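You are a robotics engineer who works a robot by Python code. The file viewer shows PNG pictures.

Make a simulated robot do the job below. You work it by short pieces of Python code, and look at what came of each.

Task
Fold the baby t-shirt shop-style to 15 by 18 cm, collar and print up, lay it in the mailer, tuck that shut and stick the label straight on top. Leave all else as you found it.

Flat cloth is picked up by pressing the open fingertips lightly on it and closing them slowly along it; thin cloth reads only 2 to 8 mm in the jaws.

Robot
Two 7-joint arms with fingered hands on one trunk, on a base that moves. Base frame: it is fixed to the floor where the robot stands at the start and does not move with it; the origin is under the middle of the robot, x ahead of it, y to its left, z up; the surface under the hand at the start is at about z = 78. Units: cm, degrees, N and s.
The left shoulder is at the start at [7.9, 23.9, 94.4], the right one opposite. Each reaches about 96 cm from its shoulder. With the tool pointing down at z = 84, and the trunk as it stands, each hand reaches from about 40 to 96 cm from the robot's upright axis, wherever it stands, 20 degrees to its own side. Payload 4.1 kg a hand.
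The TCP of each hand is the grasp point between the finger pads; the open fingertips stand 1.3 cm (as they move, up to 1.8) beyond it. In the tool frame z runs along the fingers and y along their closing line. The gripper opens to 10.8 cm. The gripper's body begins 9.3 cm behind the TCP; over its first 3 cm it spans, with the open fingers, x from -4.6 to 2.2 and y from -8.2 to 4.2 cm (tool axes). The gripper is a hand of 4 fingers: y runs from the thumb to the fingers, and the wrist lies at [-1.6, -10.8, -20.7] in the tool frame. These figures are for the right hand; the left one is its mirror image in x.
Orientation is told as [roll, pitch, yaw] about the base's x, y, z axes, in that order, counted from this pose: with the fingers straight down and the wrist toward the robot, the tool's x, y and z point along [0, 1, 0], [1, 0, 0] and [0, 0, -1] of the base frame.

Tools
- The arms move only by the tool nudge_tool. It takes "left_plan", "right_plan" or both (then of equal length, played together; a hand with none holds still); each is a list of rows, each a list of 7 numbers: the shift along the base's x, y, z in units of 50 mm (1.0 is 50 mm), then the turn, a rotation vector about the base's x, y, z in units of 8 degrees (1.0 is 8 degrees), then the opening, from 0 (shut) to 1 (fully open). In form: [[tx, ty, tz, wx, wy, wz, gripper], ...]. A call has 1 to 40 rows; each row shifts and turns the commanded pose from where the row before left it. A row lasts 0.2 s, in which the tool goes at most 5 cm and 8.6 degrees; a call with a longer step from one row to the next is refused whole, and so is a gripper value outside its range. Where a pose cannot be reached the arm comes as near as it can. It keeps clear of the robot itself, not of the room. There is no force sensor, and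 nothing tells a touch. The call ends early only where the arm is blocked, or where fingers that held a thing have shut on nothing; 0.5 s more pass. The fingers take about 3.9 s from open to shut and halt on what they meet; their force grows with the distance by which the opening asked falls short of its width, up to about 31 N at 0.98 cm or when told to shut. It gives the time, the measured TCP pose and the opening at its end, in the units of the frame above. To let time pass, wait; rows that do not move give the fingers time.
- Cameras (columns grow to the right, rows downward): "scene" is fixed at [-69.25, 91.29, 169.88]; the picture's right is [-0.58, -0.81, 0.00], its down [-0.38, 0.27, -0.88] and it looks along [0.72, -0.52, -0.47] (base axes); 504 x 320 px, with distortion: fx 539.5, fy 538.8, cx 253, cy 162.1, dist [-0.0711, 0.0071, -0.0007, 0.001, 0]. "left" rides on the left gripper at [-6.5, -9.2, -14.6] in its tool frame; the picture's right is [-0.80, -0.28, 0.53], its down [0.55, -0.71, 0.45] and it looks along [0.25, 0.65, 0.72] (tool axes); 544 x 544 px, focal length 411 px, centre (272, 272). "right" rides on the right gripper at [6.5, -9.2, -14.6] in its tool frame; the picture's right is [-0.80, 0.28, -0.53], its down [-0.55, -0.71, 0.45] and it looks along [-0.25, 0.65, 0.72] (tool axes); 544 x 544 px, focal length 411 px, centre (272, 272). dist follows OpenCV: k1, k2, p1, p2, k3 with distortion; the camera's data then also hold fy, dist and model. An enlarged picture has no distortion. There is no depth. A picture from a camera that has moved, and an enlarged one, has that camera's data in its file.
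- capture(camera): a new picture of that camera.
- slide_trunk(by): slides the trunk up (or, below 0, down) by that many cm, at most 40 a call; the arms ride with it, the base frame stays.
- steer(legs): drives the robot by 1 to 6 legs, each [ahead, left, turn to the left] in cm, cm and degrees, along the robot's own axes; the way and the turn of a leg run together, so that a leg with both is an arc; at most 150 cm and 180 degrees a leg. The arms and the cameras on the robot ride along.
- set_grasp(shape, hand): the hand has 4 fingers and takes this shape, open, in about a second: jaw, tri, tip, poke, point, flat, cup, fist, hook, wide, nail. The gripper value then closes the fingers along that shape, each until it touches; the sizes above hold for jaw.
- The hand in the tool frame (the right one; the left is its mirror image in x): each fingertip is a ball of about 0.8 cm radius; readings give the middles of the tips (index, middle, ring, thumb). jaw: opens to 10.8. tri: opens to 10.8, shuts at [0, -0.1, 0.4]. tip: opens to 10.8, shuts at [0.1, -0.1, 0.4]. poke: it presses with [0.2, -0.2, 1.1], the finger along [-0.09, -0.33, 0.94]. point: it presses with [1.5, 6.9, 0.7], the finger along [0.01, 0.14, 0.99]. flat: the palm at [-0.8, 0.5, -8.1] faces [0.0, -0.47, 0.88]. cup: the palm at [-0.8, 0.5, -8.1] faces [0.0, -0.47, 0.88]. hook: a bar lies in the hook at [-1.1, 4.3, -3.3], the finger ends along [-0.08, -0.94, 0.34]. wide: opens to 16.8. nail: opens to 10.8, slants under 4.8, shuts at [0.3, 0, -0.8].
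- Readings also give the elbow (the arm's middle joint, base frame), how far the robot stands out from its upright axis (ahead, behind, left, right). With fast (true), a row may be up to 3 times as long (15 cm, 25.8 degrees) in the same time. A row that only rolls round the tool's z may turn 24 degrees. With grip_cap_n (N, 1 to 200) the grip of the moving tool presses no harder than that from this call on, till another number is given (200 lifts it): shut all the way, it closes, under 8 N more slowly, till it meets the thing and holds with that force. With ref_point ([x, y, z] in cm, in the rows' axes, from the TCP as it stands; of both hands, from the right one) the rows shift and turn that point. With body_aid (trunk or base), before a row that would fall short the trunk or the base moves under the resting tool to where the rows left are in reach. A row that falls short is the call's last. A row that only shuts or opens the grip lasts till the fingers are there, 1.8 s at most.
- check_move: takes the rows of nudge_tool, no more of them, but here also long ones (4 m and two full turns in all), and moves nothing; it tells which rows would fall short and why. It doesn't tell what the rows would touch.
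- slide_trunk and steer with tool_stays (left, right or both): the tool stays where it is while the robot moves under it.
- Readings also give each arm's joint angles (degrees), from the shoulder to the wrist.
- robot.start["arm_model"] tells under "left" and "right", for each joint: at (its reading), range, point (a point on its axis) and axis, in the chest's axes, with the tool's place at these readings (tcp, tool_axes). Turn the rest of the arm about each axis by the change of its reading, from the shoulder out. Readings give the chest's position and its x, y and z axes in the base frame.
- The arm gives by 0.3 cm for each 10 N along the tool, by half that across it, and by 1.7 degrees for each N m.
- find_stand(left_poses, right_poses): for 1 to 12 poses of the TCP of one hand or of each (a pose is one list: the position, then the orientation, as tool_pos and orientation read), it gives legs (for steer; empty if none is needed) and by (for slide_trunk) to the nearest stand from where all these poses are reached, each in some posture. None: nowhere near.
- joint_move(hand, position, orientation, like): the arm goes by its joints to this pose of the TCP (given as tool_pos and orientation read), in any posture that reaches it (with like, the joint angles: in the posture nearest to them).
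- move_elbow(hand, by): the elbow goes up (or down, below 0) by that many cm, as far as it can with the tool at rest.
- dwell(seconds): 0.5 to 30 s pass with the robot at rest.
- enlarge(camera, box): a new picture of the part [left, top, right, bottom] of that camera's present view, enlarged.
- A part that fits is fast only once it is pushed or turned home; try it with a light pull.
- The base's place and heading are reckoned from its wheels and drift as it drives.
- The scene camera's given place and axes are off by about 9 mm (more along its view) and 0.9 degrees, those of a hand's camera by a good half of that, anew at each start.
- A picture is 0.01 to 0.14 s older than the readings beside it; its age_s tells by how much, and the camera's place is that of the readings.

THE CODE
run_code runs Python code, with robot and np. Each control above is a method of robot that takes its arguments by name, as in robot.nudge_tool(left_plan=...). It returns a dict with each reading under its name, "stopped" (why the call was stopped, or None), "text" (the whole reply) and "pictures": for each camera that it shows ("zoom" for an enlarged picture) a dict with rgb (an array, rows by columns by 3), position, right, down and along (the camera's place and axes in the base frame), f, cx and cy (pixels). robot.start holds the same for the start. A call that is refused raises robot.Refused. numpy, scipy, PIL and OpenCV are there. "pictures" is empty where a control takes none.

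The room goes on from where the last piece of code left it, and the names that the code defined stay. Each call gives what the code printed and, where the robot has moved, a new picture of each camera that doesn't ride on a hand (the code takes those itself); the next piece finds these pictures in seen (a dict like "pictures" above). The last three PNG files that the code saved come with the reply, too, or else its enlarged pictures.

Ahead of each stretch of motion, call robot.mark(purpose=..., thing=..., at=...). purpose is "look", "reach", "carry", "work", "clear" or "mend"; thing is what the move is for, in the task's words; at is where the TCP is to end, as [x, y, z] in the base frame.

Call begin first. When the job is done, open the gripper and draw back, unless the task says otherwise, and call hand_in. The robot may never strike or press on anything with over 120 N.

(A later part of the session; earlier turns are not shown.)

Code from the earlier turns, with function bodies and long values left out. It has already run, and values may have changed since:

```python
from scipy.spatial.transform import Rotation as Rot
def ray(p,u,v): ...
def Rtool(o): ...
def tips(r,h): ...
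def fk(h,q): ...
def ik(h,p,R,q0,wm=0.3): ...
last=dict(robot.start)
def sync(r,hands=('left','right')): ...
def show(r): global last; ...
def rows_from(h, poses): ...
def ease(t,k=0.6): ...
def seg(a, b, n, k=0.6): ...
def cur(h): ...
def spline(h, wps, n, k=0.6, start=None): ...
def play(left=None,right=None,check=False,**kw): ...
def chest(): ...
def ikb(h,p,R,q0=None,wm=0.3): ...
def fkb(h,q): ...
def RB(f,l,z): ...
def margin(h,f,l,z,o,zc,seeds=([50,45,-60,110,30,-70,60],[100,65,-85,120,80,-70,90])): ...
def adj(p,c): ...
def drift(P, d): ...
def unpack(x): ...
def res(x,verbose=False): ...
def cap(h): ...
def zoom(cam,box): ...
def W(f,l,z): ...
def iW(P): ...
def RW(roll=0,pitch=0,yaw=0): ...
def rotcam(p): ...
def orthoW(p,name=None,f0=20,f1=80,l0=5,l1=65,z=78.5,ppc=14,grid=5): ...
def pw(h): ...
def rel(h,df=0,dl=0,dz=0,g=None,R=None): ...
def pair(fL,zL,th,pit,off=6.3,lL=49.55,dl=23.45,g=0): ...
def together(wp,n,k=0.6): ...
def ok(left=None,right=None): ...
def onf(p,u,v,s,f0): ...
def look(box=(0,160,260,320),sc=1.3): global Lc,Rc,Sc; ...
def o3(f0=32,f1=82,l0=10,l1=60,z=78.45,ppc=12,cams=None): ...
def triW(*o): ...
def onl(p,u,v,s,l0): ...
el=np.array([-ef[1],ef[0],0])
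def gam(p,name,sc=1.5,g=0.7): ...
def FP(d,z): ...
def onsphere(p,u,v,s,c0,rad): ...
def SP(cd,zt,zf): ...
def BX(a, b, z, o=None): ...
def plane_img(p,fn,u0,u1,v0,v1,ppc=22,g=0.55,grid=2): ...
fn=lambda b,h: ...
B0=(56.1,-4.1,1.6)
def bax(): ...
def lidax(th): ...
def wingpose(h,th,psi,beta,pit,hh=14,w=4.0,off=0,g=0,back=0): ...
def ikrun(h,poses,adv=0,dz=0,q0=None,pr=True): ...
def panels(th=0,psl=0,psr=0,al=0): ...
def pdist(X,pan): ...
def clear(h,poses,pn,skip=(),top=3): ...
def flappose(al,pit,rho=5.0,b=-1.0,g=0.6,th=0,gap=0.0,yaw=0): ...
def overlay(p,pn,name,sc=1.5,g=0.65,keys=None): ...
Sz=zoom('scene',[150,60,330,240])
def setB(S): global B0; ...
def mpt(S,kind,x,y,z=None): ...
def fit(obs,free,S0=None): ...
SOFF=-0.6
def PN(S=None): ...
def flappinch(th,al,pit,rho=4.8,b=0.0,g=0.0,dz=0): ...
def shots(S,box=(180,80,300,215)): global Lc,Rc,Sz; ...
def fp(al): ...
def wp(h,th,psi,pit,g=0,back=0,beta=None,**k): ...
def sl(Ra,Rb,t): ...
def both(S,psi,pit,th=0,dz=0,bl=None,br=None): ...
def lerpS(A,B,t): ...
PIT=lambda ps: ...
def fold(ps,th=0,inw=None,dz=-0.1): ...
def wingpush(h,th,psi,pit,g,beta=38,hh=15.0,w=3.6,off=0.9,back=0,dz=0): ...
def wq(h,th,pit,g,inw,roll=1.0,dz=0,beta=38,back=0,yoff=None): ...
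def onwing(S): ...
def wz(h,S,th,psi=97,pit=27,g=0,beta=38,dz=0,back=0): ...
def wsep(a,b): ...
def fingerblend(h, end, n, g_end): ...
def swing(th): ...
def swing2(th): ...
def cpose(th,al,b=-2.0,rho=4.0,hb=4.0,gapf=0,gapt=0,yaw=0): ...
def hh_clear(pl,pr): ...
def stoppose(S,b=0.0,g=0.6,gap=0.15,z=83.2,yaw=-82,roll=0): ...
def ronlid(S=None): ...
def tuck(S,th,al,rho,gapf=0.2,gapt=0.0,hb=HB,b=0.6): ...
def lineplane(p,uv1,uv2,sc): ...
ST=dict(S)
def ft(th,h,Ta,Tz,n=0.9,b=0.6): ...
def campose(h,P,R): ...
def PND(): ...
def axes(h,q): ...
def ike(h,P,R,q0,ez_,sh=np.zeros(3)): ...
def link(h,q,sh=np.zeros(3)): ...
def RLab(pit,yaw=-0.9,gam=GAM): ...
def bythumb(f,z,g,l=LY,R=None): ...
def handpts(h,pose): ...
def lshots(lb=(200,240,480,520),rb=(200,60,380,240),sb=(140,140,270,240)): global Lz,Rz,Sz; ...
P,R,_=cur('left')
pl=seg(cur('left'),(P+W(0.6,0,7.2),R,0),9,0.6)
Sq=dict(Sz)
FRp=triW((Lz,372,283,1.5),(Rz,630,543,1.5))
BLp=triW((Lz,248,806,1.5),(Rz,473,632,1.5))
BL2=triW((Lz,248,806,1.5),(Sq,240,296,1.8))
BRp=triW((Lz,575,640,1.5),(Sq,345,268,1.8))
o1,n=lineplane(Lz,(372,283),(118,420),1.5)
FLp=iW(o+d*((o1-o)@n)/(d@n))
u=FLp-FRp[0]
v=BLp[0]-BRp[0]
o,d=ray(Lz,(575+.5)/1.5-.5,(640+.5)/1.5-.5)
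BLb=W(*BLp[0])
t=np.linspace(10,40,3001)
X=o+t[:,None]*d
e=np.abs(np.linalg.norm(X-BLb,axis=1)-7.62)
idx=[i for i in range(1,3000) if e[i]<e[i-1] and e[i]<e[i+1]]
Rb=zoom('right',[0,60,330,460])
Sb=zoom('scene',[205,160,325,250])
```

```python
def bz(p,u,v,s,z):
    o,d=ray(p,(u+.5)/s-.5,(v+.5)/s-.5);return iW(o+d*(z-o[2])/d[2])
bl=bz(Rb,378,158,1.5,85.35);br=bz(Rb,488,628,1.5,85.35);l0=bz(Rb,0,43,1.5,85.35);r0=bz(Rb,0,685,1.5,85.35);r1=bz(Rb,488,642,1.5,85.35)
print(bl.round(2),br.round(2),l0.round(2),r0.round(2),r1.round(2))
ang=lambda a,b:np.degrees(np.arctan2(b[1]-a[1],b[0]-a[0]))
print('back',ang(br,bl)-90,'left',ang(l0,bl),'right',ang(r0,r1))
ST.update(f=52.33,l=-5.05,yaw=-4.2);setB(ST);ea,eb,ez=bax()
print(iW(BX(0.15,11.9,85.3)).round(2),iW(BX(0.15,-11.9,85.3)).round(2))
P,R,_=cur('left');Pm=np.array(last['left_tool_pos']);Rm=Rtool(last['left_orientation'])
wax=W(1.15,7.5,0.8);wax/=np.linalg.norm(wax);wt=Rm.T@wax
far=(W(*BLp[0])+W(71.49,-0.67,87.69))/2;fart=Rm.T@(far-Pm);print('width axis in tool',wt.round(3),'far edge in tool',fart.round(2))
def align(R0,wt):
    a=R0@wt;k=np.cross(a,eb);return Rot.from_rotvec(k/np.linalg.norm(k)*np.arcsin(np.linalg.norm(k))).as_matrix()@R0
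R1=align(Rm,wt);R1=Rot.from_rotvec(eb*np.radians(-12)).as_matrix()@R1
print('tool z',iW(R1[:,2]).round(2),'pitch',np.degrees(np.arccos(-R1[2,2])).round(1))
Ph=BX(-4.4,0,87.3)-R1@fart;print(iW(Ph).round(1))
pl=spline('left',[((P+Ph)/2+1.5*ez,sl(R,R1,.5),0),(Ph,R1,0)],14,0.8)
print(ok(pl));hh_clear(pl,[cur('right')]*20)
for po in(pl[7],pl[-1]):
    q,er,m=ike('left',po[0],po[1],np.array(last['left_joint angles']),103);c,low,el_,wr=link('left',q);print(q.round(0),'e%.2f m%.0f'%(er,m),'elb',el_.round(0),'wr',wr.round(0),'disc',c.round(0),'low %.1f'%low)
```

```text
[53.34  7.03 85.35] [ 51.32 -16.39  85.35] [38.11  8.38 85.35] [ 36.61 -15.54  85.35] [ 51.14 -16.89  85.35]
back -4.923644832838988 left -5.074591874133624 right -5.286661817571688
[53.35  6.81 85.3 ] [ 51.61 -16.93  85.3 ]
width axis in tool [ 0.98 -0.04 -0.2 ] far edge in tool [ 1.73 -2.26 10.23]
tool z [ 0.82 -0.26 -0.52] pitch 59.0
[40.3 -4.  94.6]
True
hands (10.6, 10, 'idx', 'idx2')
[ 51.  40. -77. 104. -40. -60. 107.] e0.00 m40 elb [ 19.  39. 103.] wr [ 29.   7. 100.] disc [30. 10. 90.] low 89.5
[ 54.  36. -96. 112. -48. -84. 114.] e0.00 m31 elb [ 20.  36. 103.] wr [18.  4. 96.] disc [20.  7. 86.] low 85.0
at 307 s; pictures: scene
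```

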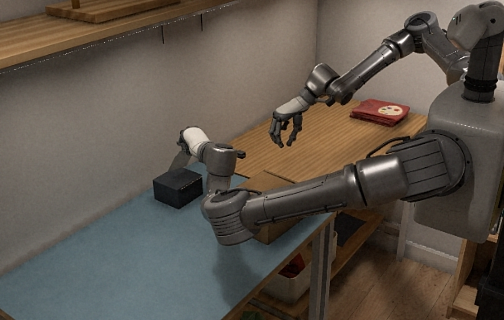

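```python
ST.update(f=52.3,l=-4.95,yaw=-4.8);setB(ST);ea,eb,ez=bax()
R1=align(Rm,wt);R1=Rot.from_rotvec(eb*np.radians(-12)).as_matrix()@R1
Ph=BX(-4.4,0,87.6)-R1@fart
pl=spline('left',[((P+Ph)/2+1.5*ez,sl(R,R1,.5),0),(Ph,R1,0)],15,0.8)
robot.mark(purpose='carry',thing='label',at=[float(x) for x in Ph])
r=play(pl);pw('left')
Lc=cap('left');Rc=cap('right');gam(Lc,'l.png',1.5,.8);gam(Rc,'r.png',1.5,.8);Sz=zoom('scene',[205,135,335,250]);gam(Sz,'z.png',1.8)
```

```text
t 310.6 stopped None base [-16.51, -9.12, 19.8]
  left [39.14, 10.13, 95.01] [-7.3, -58.5, 10.3] w 0.0 q [40.5, 34.7, -79.6, 112.6, -53.7, -71.7, 103.0] elb [0.8, 40.0, 96.3]
  right [48.9, -2.57, 95.92] [-0.1, -5.3, 69.7] w 1.21 q [87.3, 68.8, -102.4, 117.9, 61.9, -23.2, 36.2] elb [33.8, -44.8, 128.6]
left W [40.26 -3.73 95.01] cmd [40.26 -3.74 94.92] w 0.0 tips [[-0.95, 0.62, 0.39], [1.0, 0.53, 0.37], [2.66, -0.5, -7.06], [-0.12, -0.68, 0.26]]
   tipsW [[40.64, -4.8, 95.4], [41.1, -2.91, 95.2], [34.98, 0.74, 98.07], [40.09, -3.85, 94.3]]
at 311 s; pictures: scene, l.png, r.png, z.png
```

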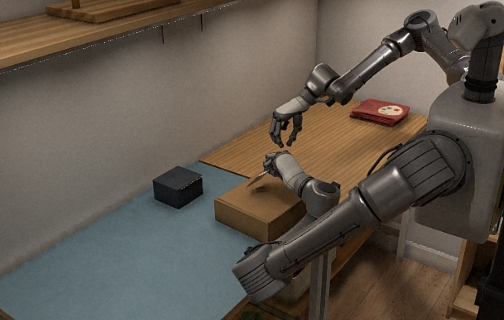

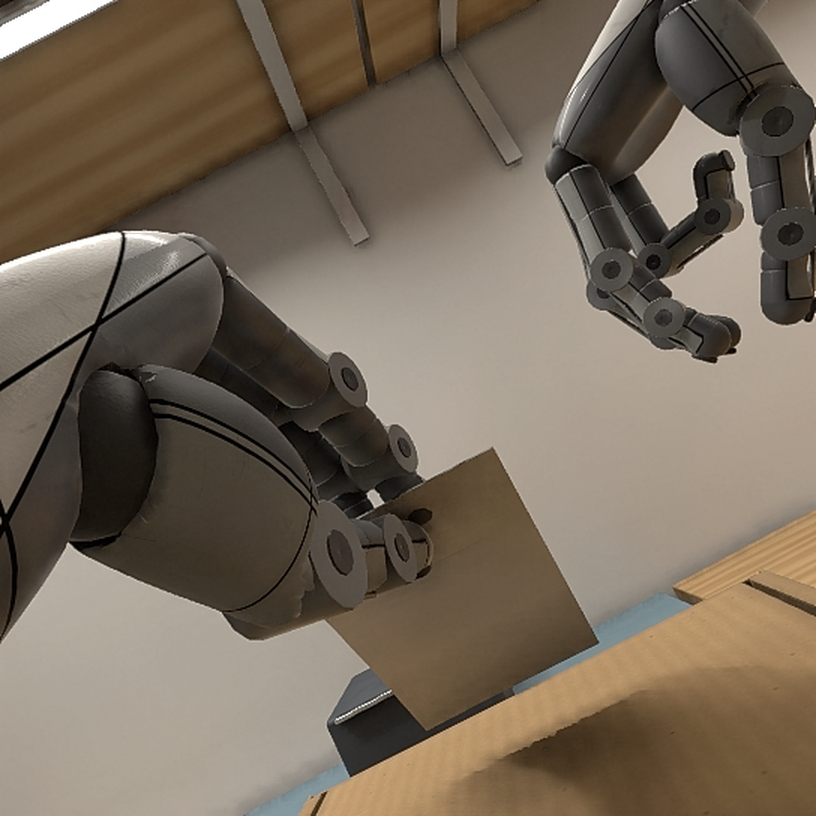

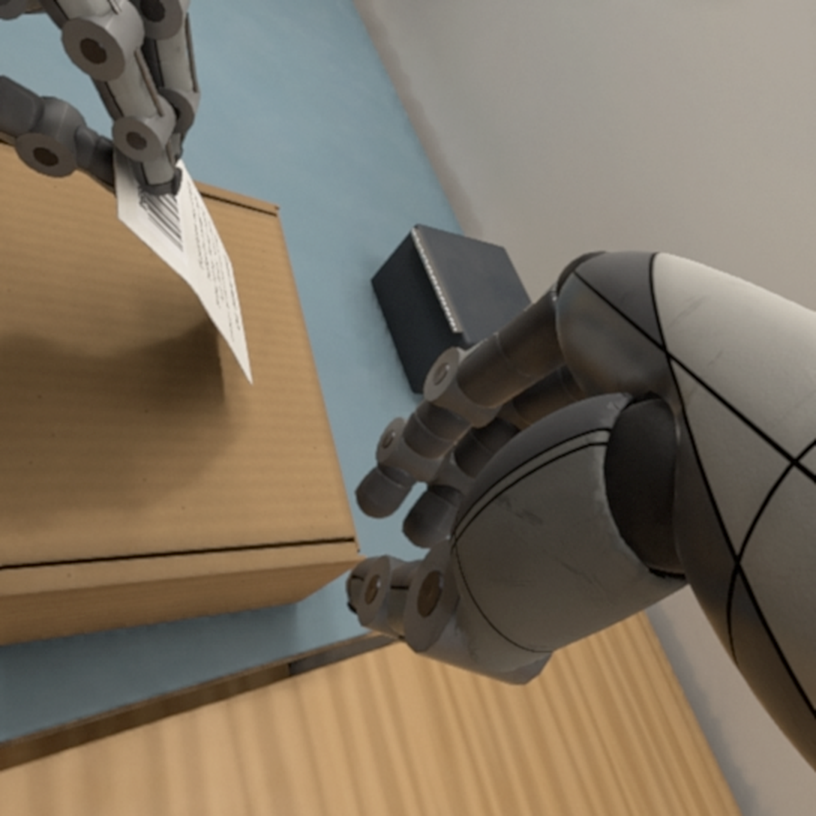

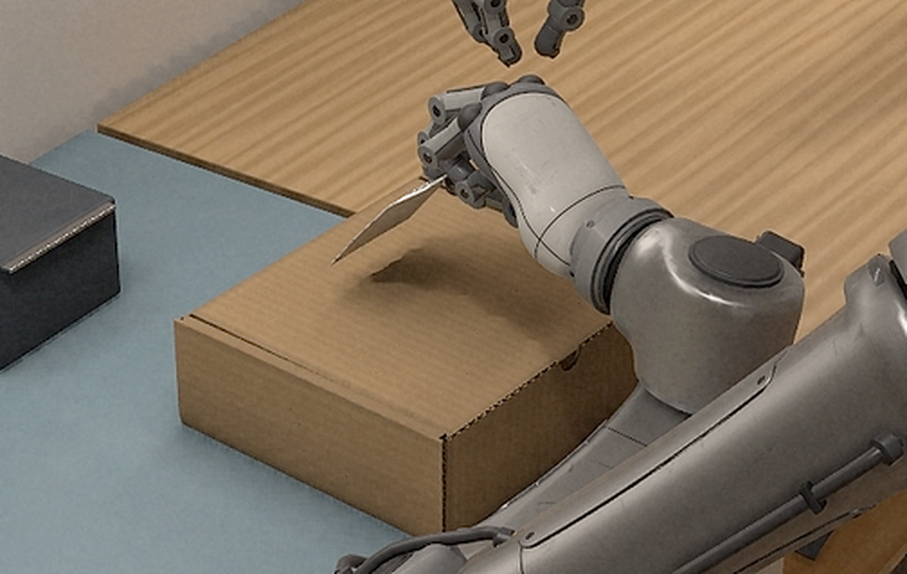

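```python
Lz=zoom('left',[190,280,454,544]);Rz=zoom('right',[40,80,280,400]);gam(Lz,'l.png',1.8,.8);gam(Rz,'r.png',1.8,.9);print(Lz['rgb'].shape,Rz['rgb'].shape)
```

```text
(544, 544, 3) (544, 544, 3)
at 311 s; pictures: l.png, r.png
```

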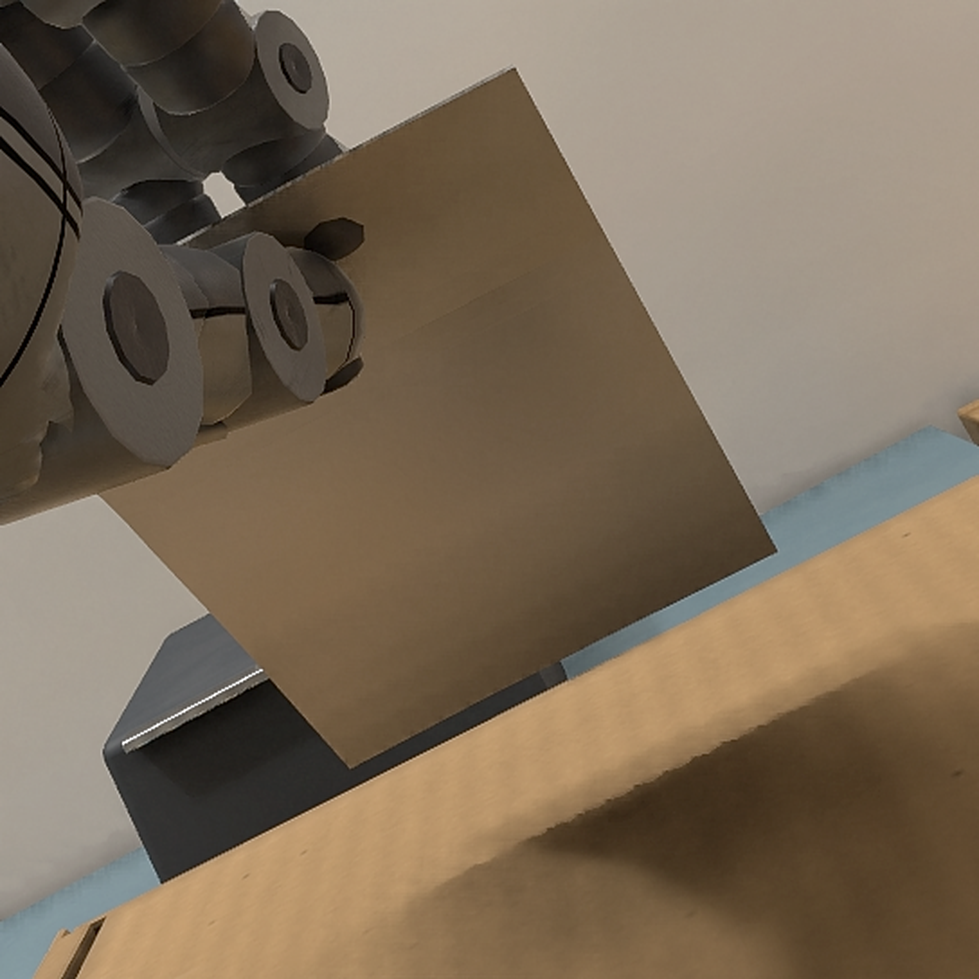

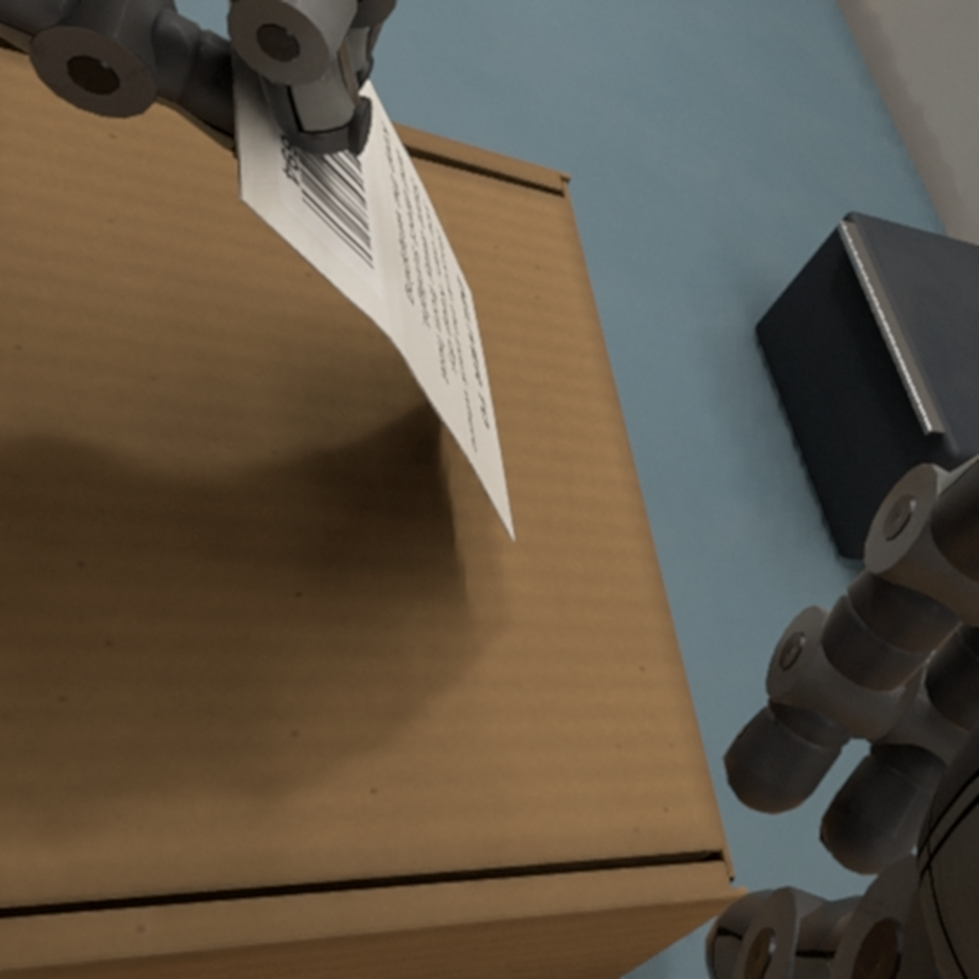

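```python
def dirn(*ls):
    N=np.array([lineplane(p,a,b,s)[1] for p,a,b,s in ls]);d=np.linalg.svd(N)[2][-1];d=d*np.sign(d@el);w=iW(d)
    return d,round(float(np.degrees(np.arctan2(-w[0],w[1]))),2),round(float(np.degrees(np.arcsin(w[2]))),2)
dl=dirn((Lz,(351,768),(777,551),1.8),(Rz,(470,290),(514,541),1.8));db=dirn((Lz,(107,918),(979,480),1.8),(Rz,(567,196),(724,850),1.8))
dn=dirn((Lz,(515,69),(180,243),1.8),(Rz,(241,199),(234,60),1.8))
print('label far edge yaw,roll',dl[1:],'near edge',dn[1:],'box back edge',db[1:])
A1=triW((Lz,351,768,1.8),(Rz,470,290,1.8));A2=triW((Lz,777,551,1.8),(Rz,514,541,1.8));A3=triW((Lz,515,69,1.8),(Rz,241,199,1.8));print(A1,A2,A3,np.linalg.norm(A1[0]-A2[0]))
print('box',triW((Lz,63,931,1.8),(Rz,569,177,1.8)),triW((Lz,107,918,1.8),(Rz,567,196,1.8)),triW((Lc,750,580,1.5),(Rz,724,852,1.8)))
inb=lambda w:np.array([(W(*w)-BX(0,0,0))@ea,(W(*w)-BX(0,0,0))@eb,w[2]]).round(2)
print(inb(A1[0]),inb(A2[0]),inb(A3[0]),inb(iW(last['left_tool_pos'])))
print('mid right',triW((Lz,618,262,1.8),(Rz,386,335,1.8)))
```

```text
label far edge yaw,roll (-5.07, -0.07) near edge (-5.67, 1.0) box back edge (-4.22, 0.43)
(array([47.46, -0.6 , 87.42]), [0.01, 0.01]) (array([46.81, -8.18, 87.41]), [0.02, 0.02]) (array([39.04, -7.44, 95.59]), [0.02, 0.02]) 7.607824919121102
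box (array([53.24,  6.86, 85.59]), [0.09, 0.09]) (array([52.92,  5.9 , 85.56]), [0.03, 0.03]) (array([ 51.1 , -15.82,  85.54]), [0.12, 0.12])
[-5.19  3.93 87.42] [-5.2  -3.68 87.41] [-13.01  -3.59  95.59] [-12.1    0.21  95.01]
mid right (array([42.05, -7.6 , 92.97]), [0.13, 0.13])
at 311 s; pictures: none, as the robot has not moved
```

```python
P,R,_=cur('left');ct=np.array([0,-0.05,0.33]);c0=P+R@ct;print(inb(iW(c0)))
Rq=Rot.from_euler('z',0.4,degrees=True).as_matrix()@R
def lay(a,z,dp):
    Q=Rot.from_rotvec(eb*np.radians(dp)).as_matrix()@Rq;return (BX(a,inb(iW(c0))[1]-0.1,z)-Q@ct,Q,0)
a0,z0=inb(iW(c0))[0],c0[2]
FA=-4.45;FZ=85.45;rad=np.hypot(a0+5.2,z0+0.09-87.42);ph0=np.arctan2(z0+0.09-87.42,-5.2-a0);print(rad,np.degrees(ph0))
wps=[lay(FA-rad*np.cos(ph0),FZ+rad*np.sin(ph0)+0.6,0)]
for ph,rr_,dp in((ph0,rad-0.05,0),(np.radians(36),rad,2),(np.radians(23),rad-0.02,5),(np.radians(11.2),rad-0.2,8)):
    wps.append(lay(FA-rr_*np.cos(ph),FZ+rr_*np.sin(ph),dp))
pl=spline('left',wps,20,0.6)
RP=RW(0,1.5,B0[2]+88)
def presspose(a,ztip,g=0.36,b=0.0,R=None):
    R=RP if R is None else R
    return (BX(a,b,ztip)-R@np.array([0,0,0.33]),R,g)
Rh=presspose(-6.2,92.0,b=-1.5)
pr=seg(cur('right'),Rh,20,0.8)
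clear('left',pl,PN(),top=4);print(ok(pl,pr));hh_clear(pl,pr);hh_clear([pl[-1]],[presspose(-6.2,86.2)])
q,er,m=ike('left',*pl[-1][:2],np.array(last['left_joint angles']),93);c,low,el_,wr=link('left',q);print(q.round(0),'e%.2f m%.0f'%(er,m),'elb',el_.round(0),'wr',wr.round(0),'disc',c.round(0),'low %.1f'%low)
print(inb(iW(pl[-1][0]+pl[-1][1]@ct)))
```

```text
[-11.85   0.13  94.7 ]
9.928677684576659 47.95014374939364
left [((np.float64(0.57), 19, 'th'), 'lid'), ((np.float64(0.87), 19, 'th2'), 'front'), ((np.float64(0.98), 19, 'th2'), 'flap'), ((np.float64(7.09), 19, 'body'), 'side11')]
True
hands (5.4, 16, 'mid', 'idx')
hands (5.1, 0, 'mid', 'idx')
[ 34.  33. -79. 109. -53. -68. 104.] e0.00 m35 elb [11. 37. 93.] wr [17.  4. 92.] disc [17.  6. 82.] low 81.2
[-13.99   0.03  87.34]
at 311 s; pictures: scene
```

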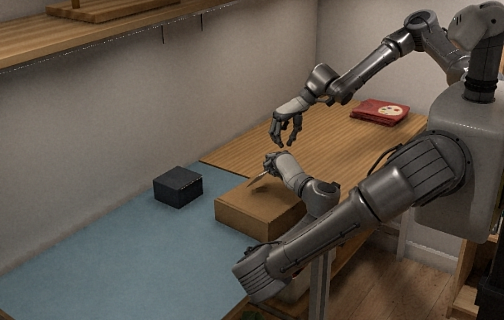

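```python
robot.mark(purpose='carry',thing='label',at=[float(x) for x in pl[-1][0]])
r=play(pl,pr);pw('left');pw('right')
Lc=cap('left');Rc=cap('right');gam(Lc,'l.png',1.5,.8);gam(Rc,'r.png',1.5,.8);Sz=zoom('scene',[210,155,320,240]);gam(Sz,'z.png',1.8)
```

```text
t 315.9 stopped None base [-16.51, -9.12, 19.8]
  left [37.11, 9.48, 87.68] [-8.4, -50.9, 11.8] w 0.0 q [35.9, 33.1, -82.1, 109.2, -52.6, -71.1, 105.3] elb [-1.4, 38.9, 94.0]
  right [45.4, 10.05, 92.26] [0.2, 1.4, 103.1] w 3.82 q [89.5, 45.4, -94.2, 97.0, 111.1, -36.0, -25.6] elb [38.1, -29.8, 126.3]
left W [38.13 -3.65 87.68] cmd [38.15 -3.67 87.59] w 0.0 tips [[-0.95, 0.62, 0.39], [1.0, 0.53, 0.37], [2.66, -0.5, -7.06], [-0.11, -0.7, 0.34]]
   tipsW [[38.57, -4.72, 88.01], [38.98, -2.83, 87.77], [33.26, 0.73, 91.45], [37.91, -3.78, 86.93]]
right W [46.12 -5.92 92.26] cmd [46.   -5.92 92.33] w 3.82 tips [[1.05, 2.54, 0.41], [-0.91, 2.73, 0.37], [-2.67, -0.86, -5.95], [-0.21, -2.69, 0.35]]
   tipsW [[45.37, -3.29, 91.79], [47.34, -3.33, 91.82], [48.71, -6.95, 98.22], [46.01, -8.63, 91.98]]
at 316 s; pictures: scene, l.png, r.png, z.png
```

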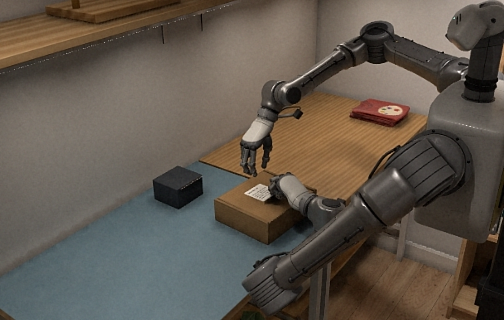

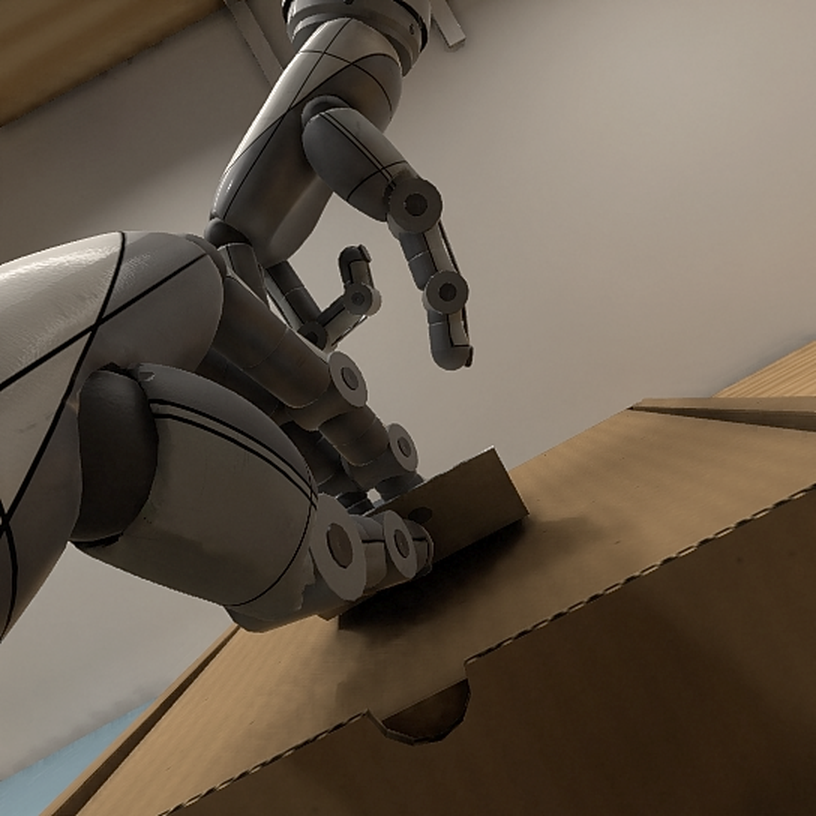

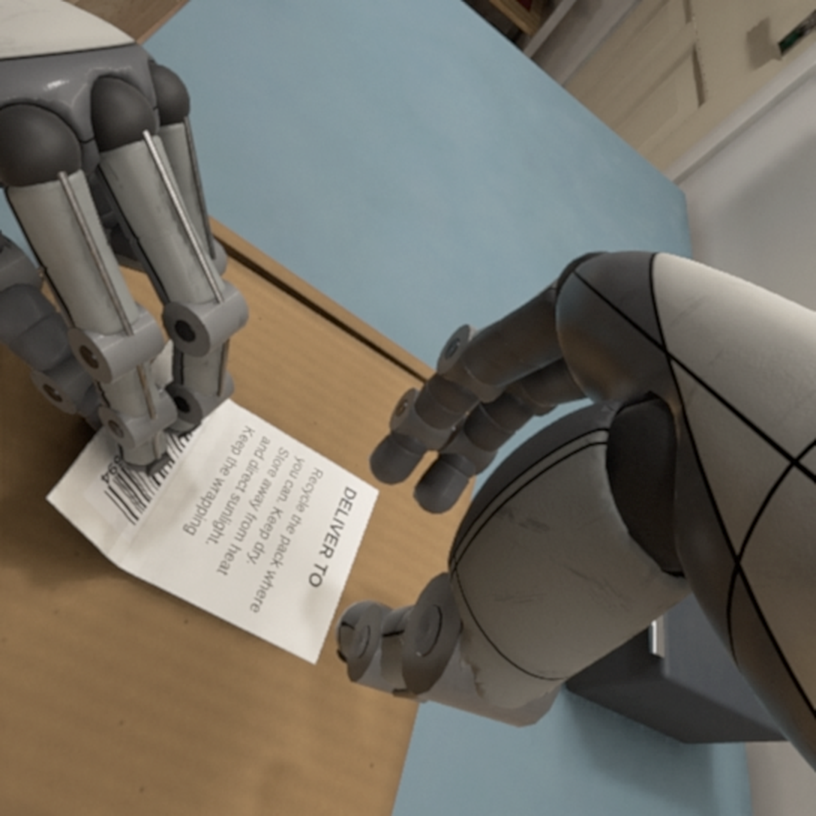

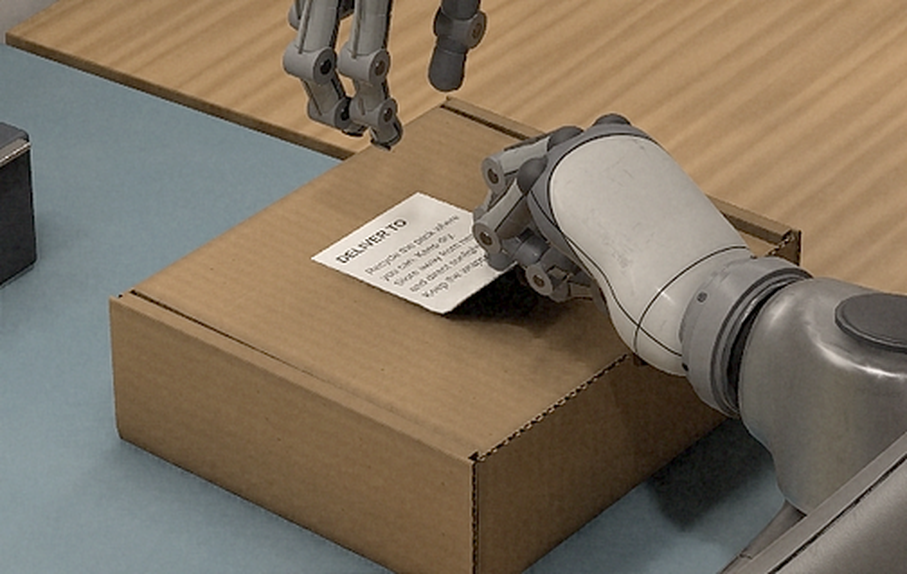

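```python
Sq=dict(Sz);Sq['position']=Sz['position']-W(0,SOFF,0)
a1=bz(Rc,378,490,1.5,85.5);a2=bz(Rc,315,663,1.5,85.5);print('label far edge',inb(a1),inb(a2),ang(a2,a1)-90)
b1=bz(Rc,420,703,1.5,85.4);b2=bz(Rc,392,816,1.5,85.4);print('back edge',inb(b1),inb(b2),ang(b2,b1)-90)
c1=bz(Rc,212,217,1.5,85.4);c2=bz(Rc,433,368,1.5,85.4);print('left wall',inb(c1),inb(c2),ang(c1,c2))
a1=bz(Sq,311,258,1.8,85.5);a2=bz(Sq,417,192,1.8,85.5);print('scene label far',inb(a1),inb(a2),ang(a2,a1)-90)
b1=bz(Sq,133,289,1.8,85.45);b2=bz(Sq,440,106,1.8,85.45);print('scene back',inb(b1),inb(b2),ang(b2,b1)-90)
print(triW((Rc,378,490,1.5),(Sq,311,258,1.8)),triW((Rc,315,663,1.5),(Sq,417,192,1.8)),triW((Rc,228,399,1.5),(Sq,443,314,1.8)),triW((Rc,115,563,1.5),(Lc,528,514,1.5)))
```

```text
label far edge [-4.77  3.94 85.5 ] [-4.7  -3.66 85.5 ] -4.246331328227768
back edge [-0.03 -3.23 85.4 ] [ 0.01 -7.03 85.4 ] -4.215282607238009
left wall [-17.18  11.98  85.4 ] [-4.26 12.1  85.4 ] -4.25245480573234
scene label far [-4.71  3.77 85.5 ] [-4.64 -3.78 85.5 ] -4.238562532643911
scene back [-0.29 10.72 85.45] [ -0.17 -10.92  85.45] -4.484073985951056
(array([47.83, -0.68, 85.59]), [0.0, 0.0]) (array([47.28, -8.22, 85.58]), [0.0, 0.0]) (array([40.37, -0.13, 85.61]), [0.1, 0.1]) (array([39.59, -7.58, 85.75]), [0.02, 0.02])
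at 316 s; pictures: none, as the robot has not moved
```

```python
ST.update(f=52.28,l=-4.9,yaw=-4.3);setB(ST);ea,eb,ez=bax()
RP=RW(0,0.5,B0[2]+90)
Pa=presspose(-6.6,86.05,0.34,b=0.05);Pab=presspose(-6.6,87.6,0.34,b=0.05)
pr=spline('right',[Pab,Pa],9,0.8)+[Pa]*2
robot.mark(purpose='work',thing='label: press it on',at=[float(x) for x in Pa[0]])
r=play(None,pr);pw('right')
P,R,_=cur('left');yv=R[:,1]
op=[(P+yv*5.25*g*0.9,R,g) for g in(0.05,0.1,0.15,0.2,0.2)]
E=op[-1]
Lout=(W(33,14,97),RW(0,-30,-15),0.55)
pl=op+spline('left',[(E[0]-3.2*ea+0.1*ez,R,0.2),(E[0]-5.5*ea+2.5*ez+1.5*eb,R,0.25)],8,0.6,start=E)
clear('left',pl,PN(),top=3);print(ok(pl))
robot.mark(purpose='clear',thing='label',at=[float(x) for x in pl[-1][0]])
r=play(pl);pw('left');pw('right')
Lc=cap('left');Rc=cap('right');gam(Lc,'l.png',1.5,.8);gam(Rc,'r.png',1.5,.8);Sz=zoom('scene',[210,155,320,240]);gam(Sz,'z.png',1.8)
```

```text
t 318.6 stopped None base [-16.51, -9.12, 19.8]
  left [37.04, 9.48, 87.7] [-8.4, -51.0, 11.7] w 0.0 q [35.9, 33.1, -82.1, 109.2, -52.6, -71.0, 105.3] elb [-1.4, 38.9, 93.9]
  right [44.6, 11.52, 86.75] [-0.1, 0.2, 105.5] w 3.86 q [84.4, 41.0, -94.5, 93.0, 109.6, -33.4, -30.1] elb [38.4, -27.9, 122.2]
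right W [45.87 -4.27 86.75] cmd [45.7  -4.35 86.38] w 3.86 tips [[1.05, 2.54, 0.41], [-0.89, 2.63, 0.4], [-2.67, -0.86, -5.95], [-0.21, -2.69, 0.35]]
   tipsW [[45.01, -1.66, 86.33], [46.95, -1.71, 86.34], [48.45, -5.31, 92.71], [45.87, -6.97, 86.41]]
left [((np.float64(0.45), 4, 'th'), 'lid'), ((np.float64(0.97), 0, 'th2'), 'front'), ((np.float64(1.05), 0, 'th2'), 'flap')]
True
t 322.4 stopped None base [-16.51, -9.12, 19.8]
  left [31.99, 9.61, 90.86] [-7.9, -50.6, 11.3] w 2.42 q [33.8, 36.2, -83.4, 120.5, -52.8, -76.7, 98.9] elb [-3.5, 40.3, 94.0]
  right [44.6, 11.58, 86.79] [-0.1, 0.2, 105.5] w 3.9 q [84.5, 40.9, -94.5, 92.9, 109.6, -33.4, -30.0] elb [38.4, -27.9, 122.2]
left W [33.35 -1.79 90.86] cmd [33.37 -1.85 90.82] w 2.42 tips [[-0.98, 2.12, 0.37], [0.89, 2.14, 0.45], [2.68, -0.76, -5.91], [0.13, -2.18, 0.44]]
   tipsW [[34.71, -3.03, 92.35], [35.25, -1.25, 92.15], [29.2, 2.33, 93.75], [32.34, -1.57, 88.89]]
right W [45.89 -4.21 86.79] cmd [45.7  -4.35 86.38] w 3.9 tips [[0.84, 2.62, 0.41], [-0.89, 2.66, 0.36], [-2.67, -0.86, -5.95], [-0.21, -2.69, 0.35]]
   tipsW [[45.25, -1.54, 86.37], [46.97, -1.63, 86.42], [48.48, -5.25, 92.75], [45.89, -6.91, 86.45]]
at 322 s; pictures: scene, l.png, r.png, z.png
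```

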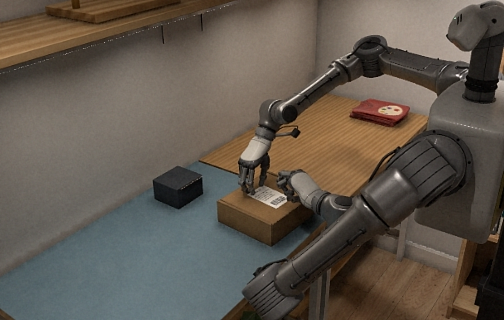

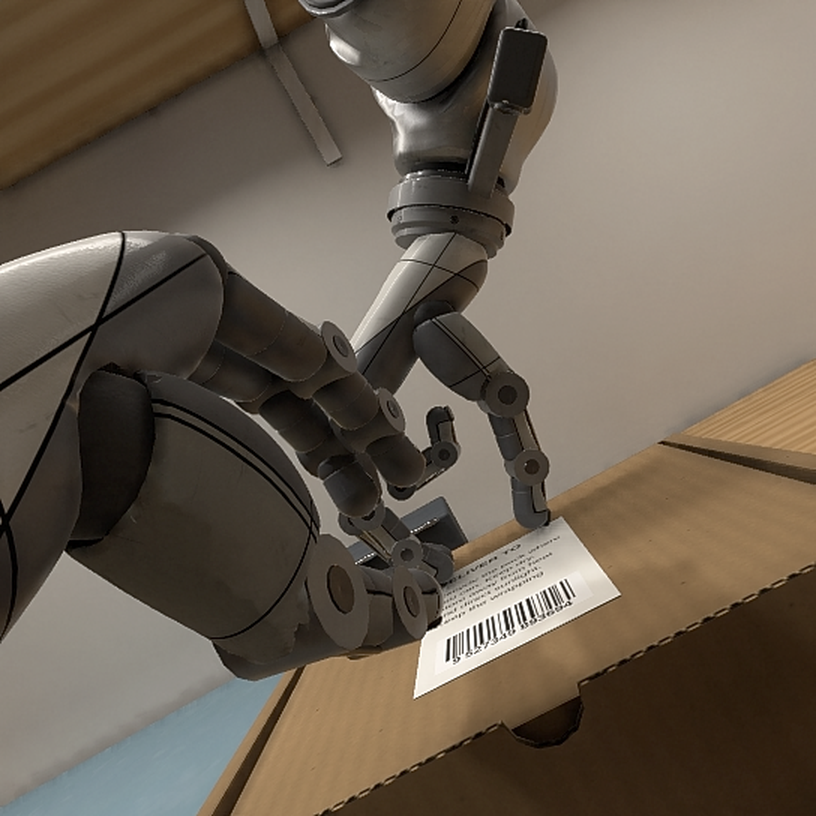

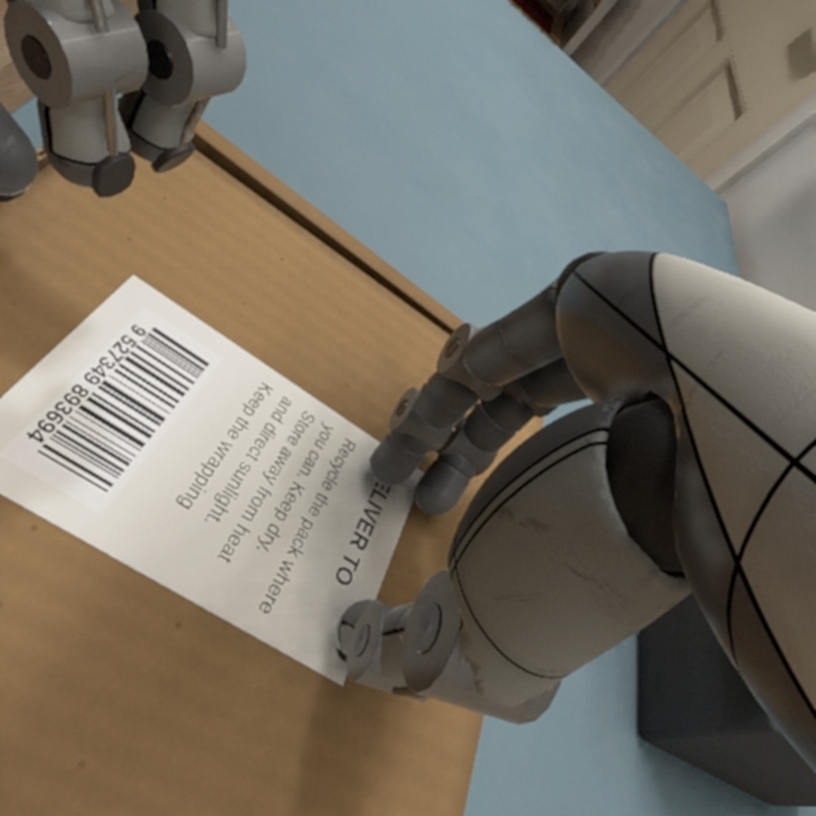

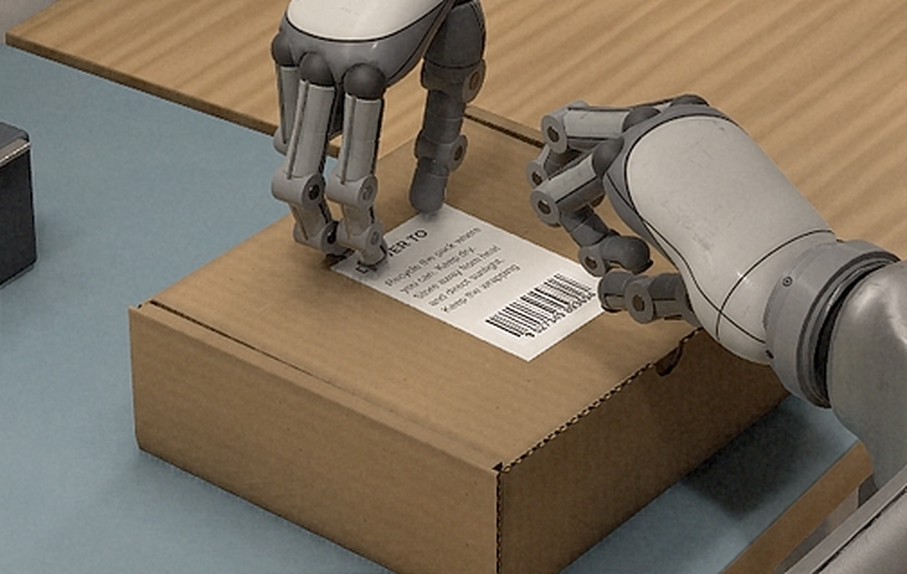

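```python
Sq=dict(Sz);Sq['position']=Sz['position']-W(0,SOFF,0)
obs=[(Sz,1.8,130,308,('box',0.15,11.9,85.4),2),(Sz,1.8,139,448,('box',0.15,11.9,78.15),2),(Sz,1.8,499,469,('box',-20.3,11.9,85.4),2),(Sz,1.8,468,108,('box',0.15,-11.9,85.4),2),(Lc,1.5,668,438,('box',0.15,-11.9,85.4),.3)]
ST=fit(obs,['f','l','yaw'],ST);setB(ST);ea,eb,ez=bax()
b1=bz(Rc,483,718,1.5,85.4);b2=bz(Rc,463,816,1.5,85.4);print('back edge',inb(b1),inb(b2),ang(b2,b1)-90)
c1=bz(Rc,199,122,1.5,85.4);c2=bz(Rc,465,318,1.5,85.4);print('left wall',inb(c1),inb(c2),ang(c1,c2))
n1=bz(Rc,134,275,1.5,85.4);n2=bz(Rc,378,441,1.5,85.5);print('label left edge',inb(n1),inb(n2),ang(n1,n2))
n1=bz(Rc,0,494,1.5,85.4);n2=bz(Rc,344,686,1.5,85.5);print('label right edge',inb(n1),inb(n2),ang(n1,n2))
print('near corners',inb(triW((Rc,134,275,1.5),(Lc,414,698,1.5))[0]),inb(bz(Lc,622,595,1.5,85.35)))
print('right tips',[inb(iW(t)) for t in tips(last,'right')])
```

```text
{'f': 50.96, 'l': -4.82, 'yaw': -4.08, 'th': 90, 'psl': 88, 'psr': 88, 'al': 90}
[0.09 0.09 0.26 0.16 0.14]
back edge [ 0.08 -2.5  85.4 ] [ 0.08 -5.13 85.4 ] -4.052716876947883
left wall [-18.09  11.91  85.4 ] [-5.07 12.34 85.4 ] -2.1502265189021164
label left edge [-15.86   4.11  85.4 ] [-6.54  3.98 85.5 ] -4.904753685406134
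label right edge [-14.52  -3.45  85.4 ] [-4.66 -3.62 85.5 ] -5.091852803221574
near corners [-15.88   4.2   85.32] [-16.33  -3.35  85.35]
right tips [array([-5.94,  2.87, 86.37]), array([-4.21,  2.9 , 86.42]), array([-2.45, -0.6 , 92.75]), array([-4.91, -2.44, 86.45])]
at 322 s; pictures: none, as the robot has not moved
```

```python
RP=RW(0,0.8,B0[2]+90)
def dab(a,z):return presspose(a,z,0.34,b=0.1)
cR=cur('right');up=(cR[0]+1.5*ez,cR[1],0.34)
pr=spline('right',[up,dab(-10.3,87.6),dab(-10.3,85.97)],9,0.7)+[dab(-10.3,85.97)]*3
pr+=spline('right',[dab(-10.3,87.6),dab(-14.2,87.5),dab(-14.2,85.88)],9,0.7,start=pr[-1])+[dab(-14.2,85.88)]*3
Lout=(W(31,20,100),RW(0,-20,-20),0.7)
pl=spline('left',[(cur('left')[0]+W(-1.5,5,3.5),sl(cur('left')[1],Lout[1],.25),0.35),Lout],14,0.7)
print(ok(pl,pr));hh_clear(pl+[pl[-1]]*20,pr)
robot.mark(purpose='work',thing='label: press it on',at=[float(x) for x in pr[-1][0]])
r=play(pl,pr);pw('left');pw('right');print('right tips',[inb(iW(t)) for t in tips(last,'right')])
Lc=cap('left');Rc=cap('right');gam(Lc,'l.png',1.5,.8);gam(Rc,'r.png',1.5,.8);Sz=zoom('scene',[210,155,320,240]);gam(Sz,'z.png',1.8)
```

```text
left hand would fall short: row 8, 10 (row 8: joint 4 at its end (1 is at the shoulder); short by 2.3 cm and 3.0 degrees; another posture of the arm reaches the last pose; with body_aid the robot looks for a place from which the rows are in reach)
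left fingertips at the last pose, as now bent (base frame): [[24.5, 28.4, 100.4], [24.5, 30.3, 100.4], [19.6, 32.1, 105.3], [20.4, 29.5, 98.9]]
right fingertips at the last pose, as now bent (base frame): [[34.5, 11.3, 85.8], [36.2, 11.9, 85.8], [38.8, 9.1, 92.1], [37.0, 6.5, 85.9]]
False
hands (6.7, 4, 'idx', 'idx3')
t 324.7 stopped None base [-16.51, -9.12, 19.8]
  left [26.55, 18.33, 96.7] [-2.8, -35.9, 4.6] w 4.95 q [37.6, 57.3, -78.1, 144.3, -27.1, -76.0, 89.3] elb [-8.2, 49.6, 103.9]
  right [39.76, 10.11, 86.94] [0.0, 0.5, 106.0] w 3.63 q [89.0, 43.9, -102.5, 105.2, 100.6, -25.0, -17.0] elb [38.2, -29.1, 125.2]
left W [31.19  8.25 96.7 ] cmd [ 31.  20. 100.] w 4.95 tips [[-1.01, 3.36, 0.5], [0.92, 3.31, 0.45], [2.68, -0.76, -5.91], [0.33, -3.47, 0.47]]
   tipsW [[33.8, 6.47, 98.31], [34.29, 8.34, 98.24], [28.11, 12.16, 100.93], [28.83, 9.21, 94.27]]
right W [40.83 -3.96 86.94] cmd [36.81 -3.71 86.21] w 3.63 tips [[0.89, 2.62, 0.39], [-0.87, 2.6, 0.52], [-2.67, -0.86, -5.95], [-0.21, -2.69, 0.35]]
   tipsW [[40.12, -1.29, 86.53], [41.87, -1.42, 86.4], [43.44, -4.94, 92.9], [40.87, -6.66, 86.61]]
right tips [array([-11.07,   2.76,  86.53]), array([-9.31,  2.75, 86.4 ]), array([-7.49, -0.65, 92.9 ]), array([-9.94, -2.55, 86.61])]
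at 325 s; pictures: scene, l.png, r.png, z.png
```

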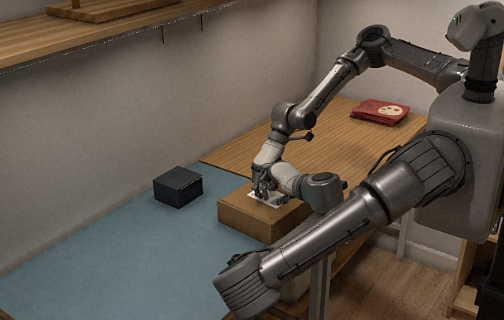

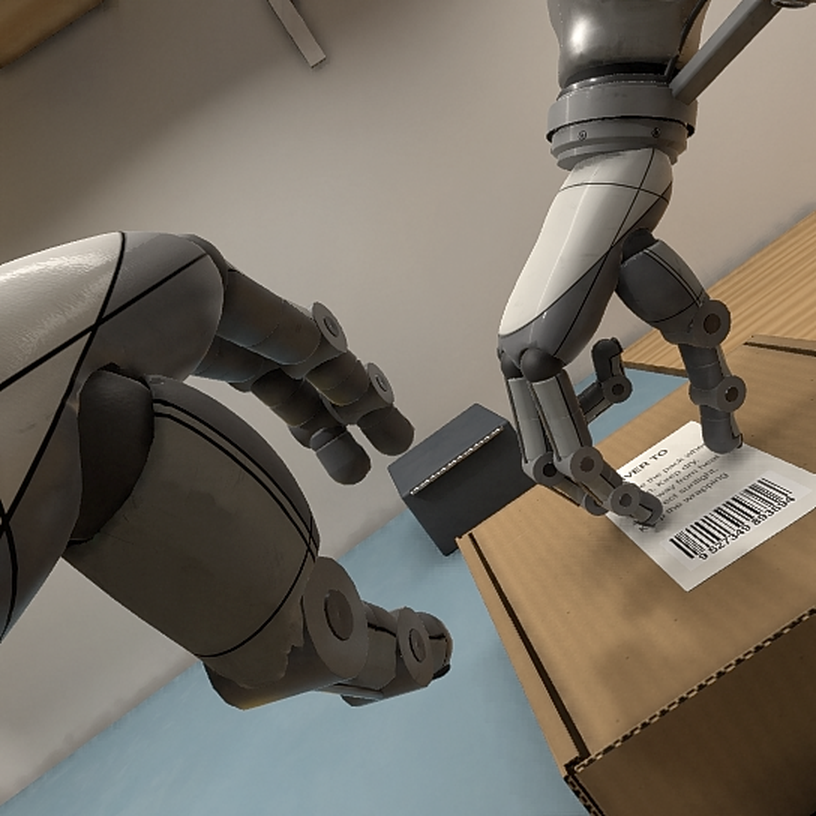

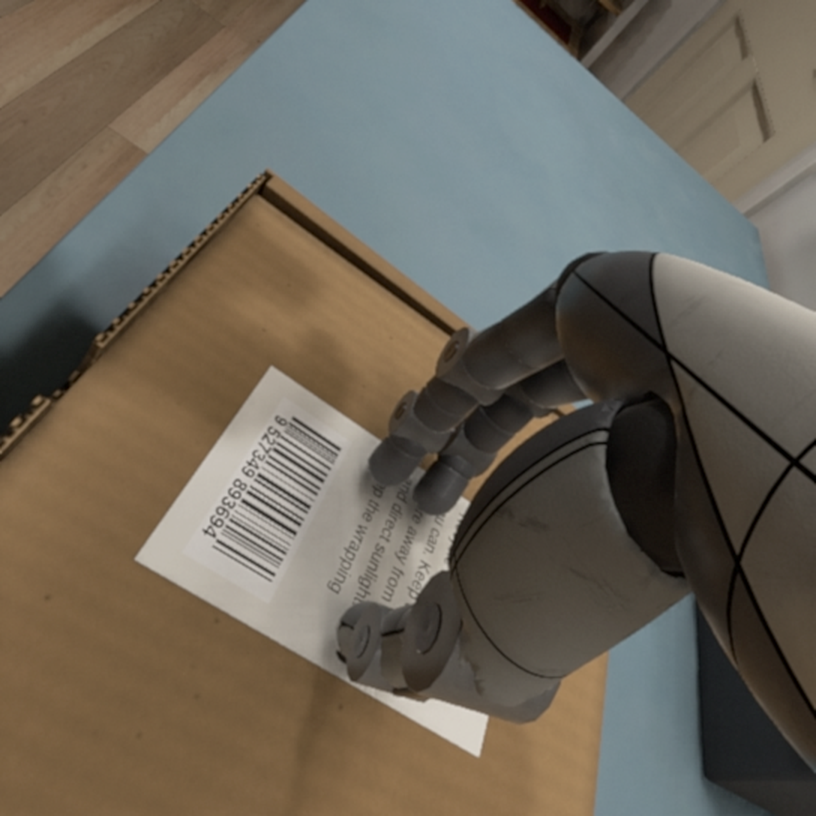

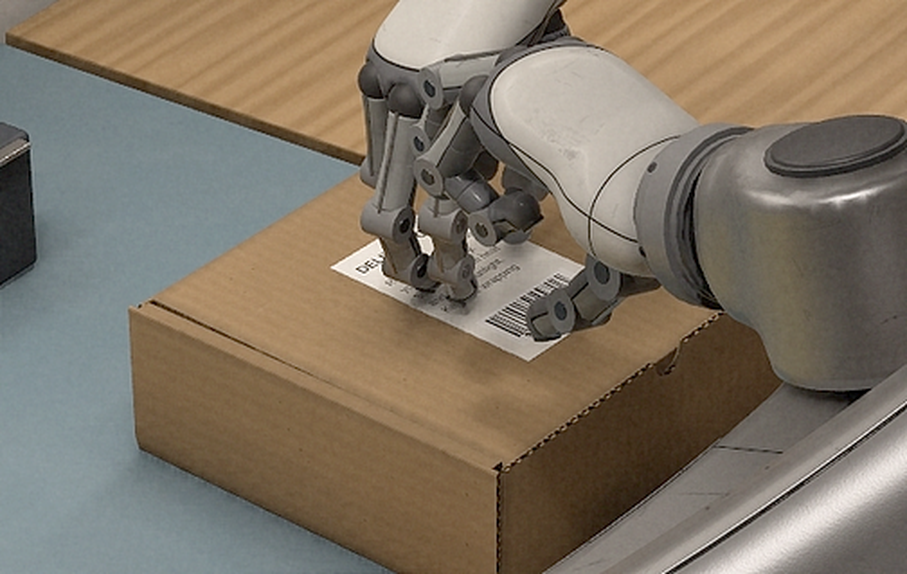

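```python
print(r['text'][:260]);print('...');print(r['text'][-500:]);print(iW(pl[7][0]),iW(pr[7][0]),pl[7][2])
```

```text
time_s: 324.7
left_tool_pos: [26.55, 18.33, 96.7]
left_orientation: [-2.8, -35.9, 4.6]
left_grip_width: 4.95
left_shape: tri
left_fingertips: [[-1.01, 3.36, 0.5], [0.92, 3.31, 0.45], [2.68, -0.76, -5.91], [0.33, -3.47, 0.47]]
left_joint angles: [37.6, 57.3, -7
...
-0.21, -2.69, 0.35]]
right_joint angles: [89.0, 43.9, -102.5, 105.2, 100.6, -25.0, -17.0]
right_elbow: [38.2, -29.1, 125.2]
left joints allow a turn about the tool's z of: [230.0, -80.0]
right joints allow a turn about the tool's z of: [0.0, -170.0]
trunk travel left (down, up): [-70.9, 23.1]
robot x, y, heading: [-16.51, -9.12, 19.8]
stands out: [65.0, 29.0, 59.0, 45.0]
chest position: [-16.23, -8.86, 120.11]
chest axes: [[0.94, 0.3411, -0.0039], [-0.3411, 0.94, -0.0007], [0.0034, 0.0019, 1.0]]
[30.94 10.32 97.5 ] [40.7  -3.99 86.92] 0.497417476421732
at 325 s; pictures: none, as the robot has not moved
```

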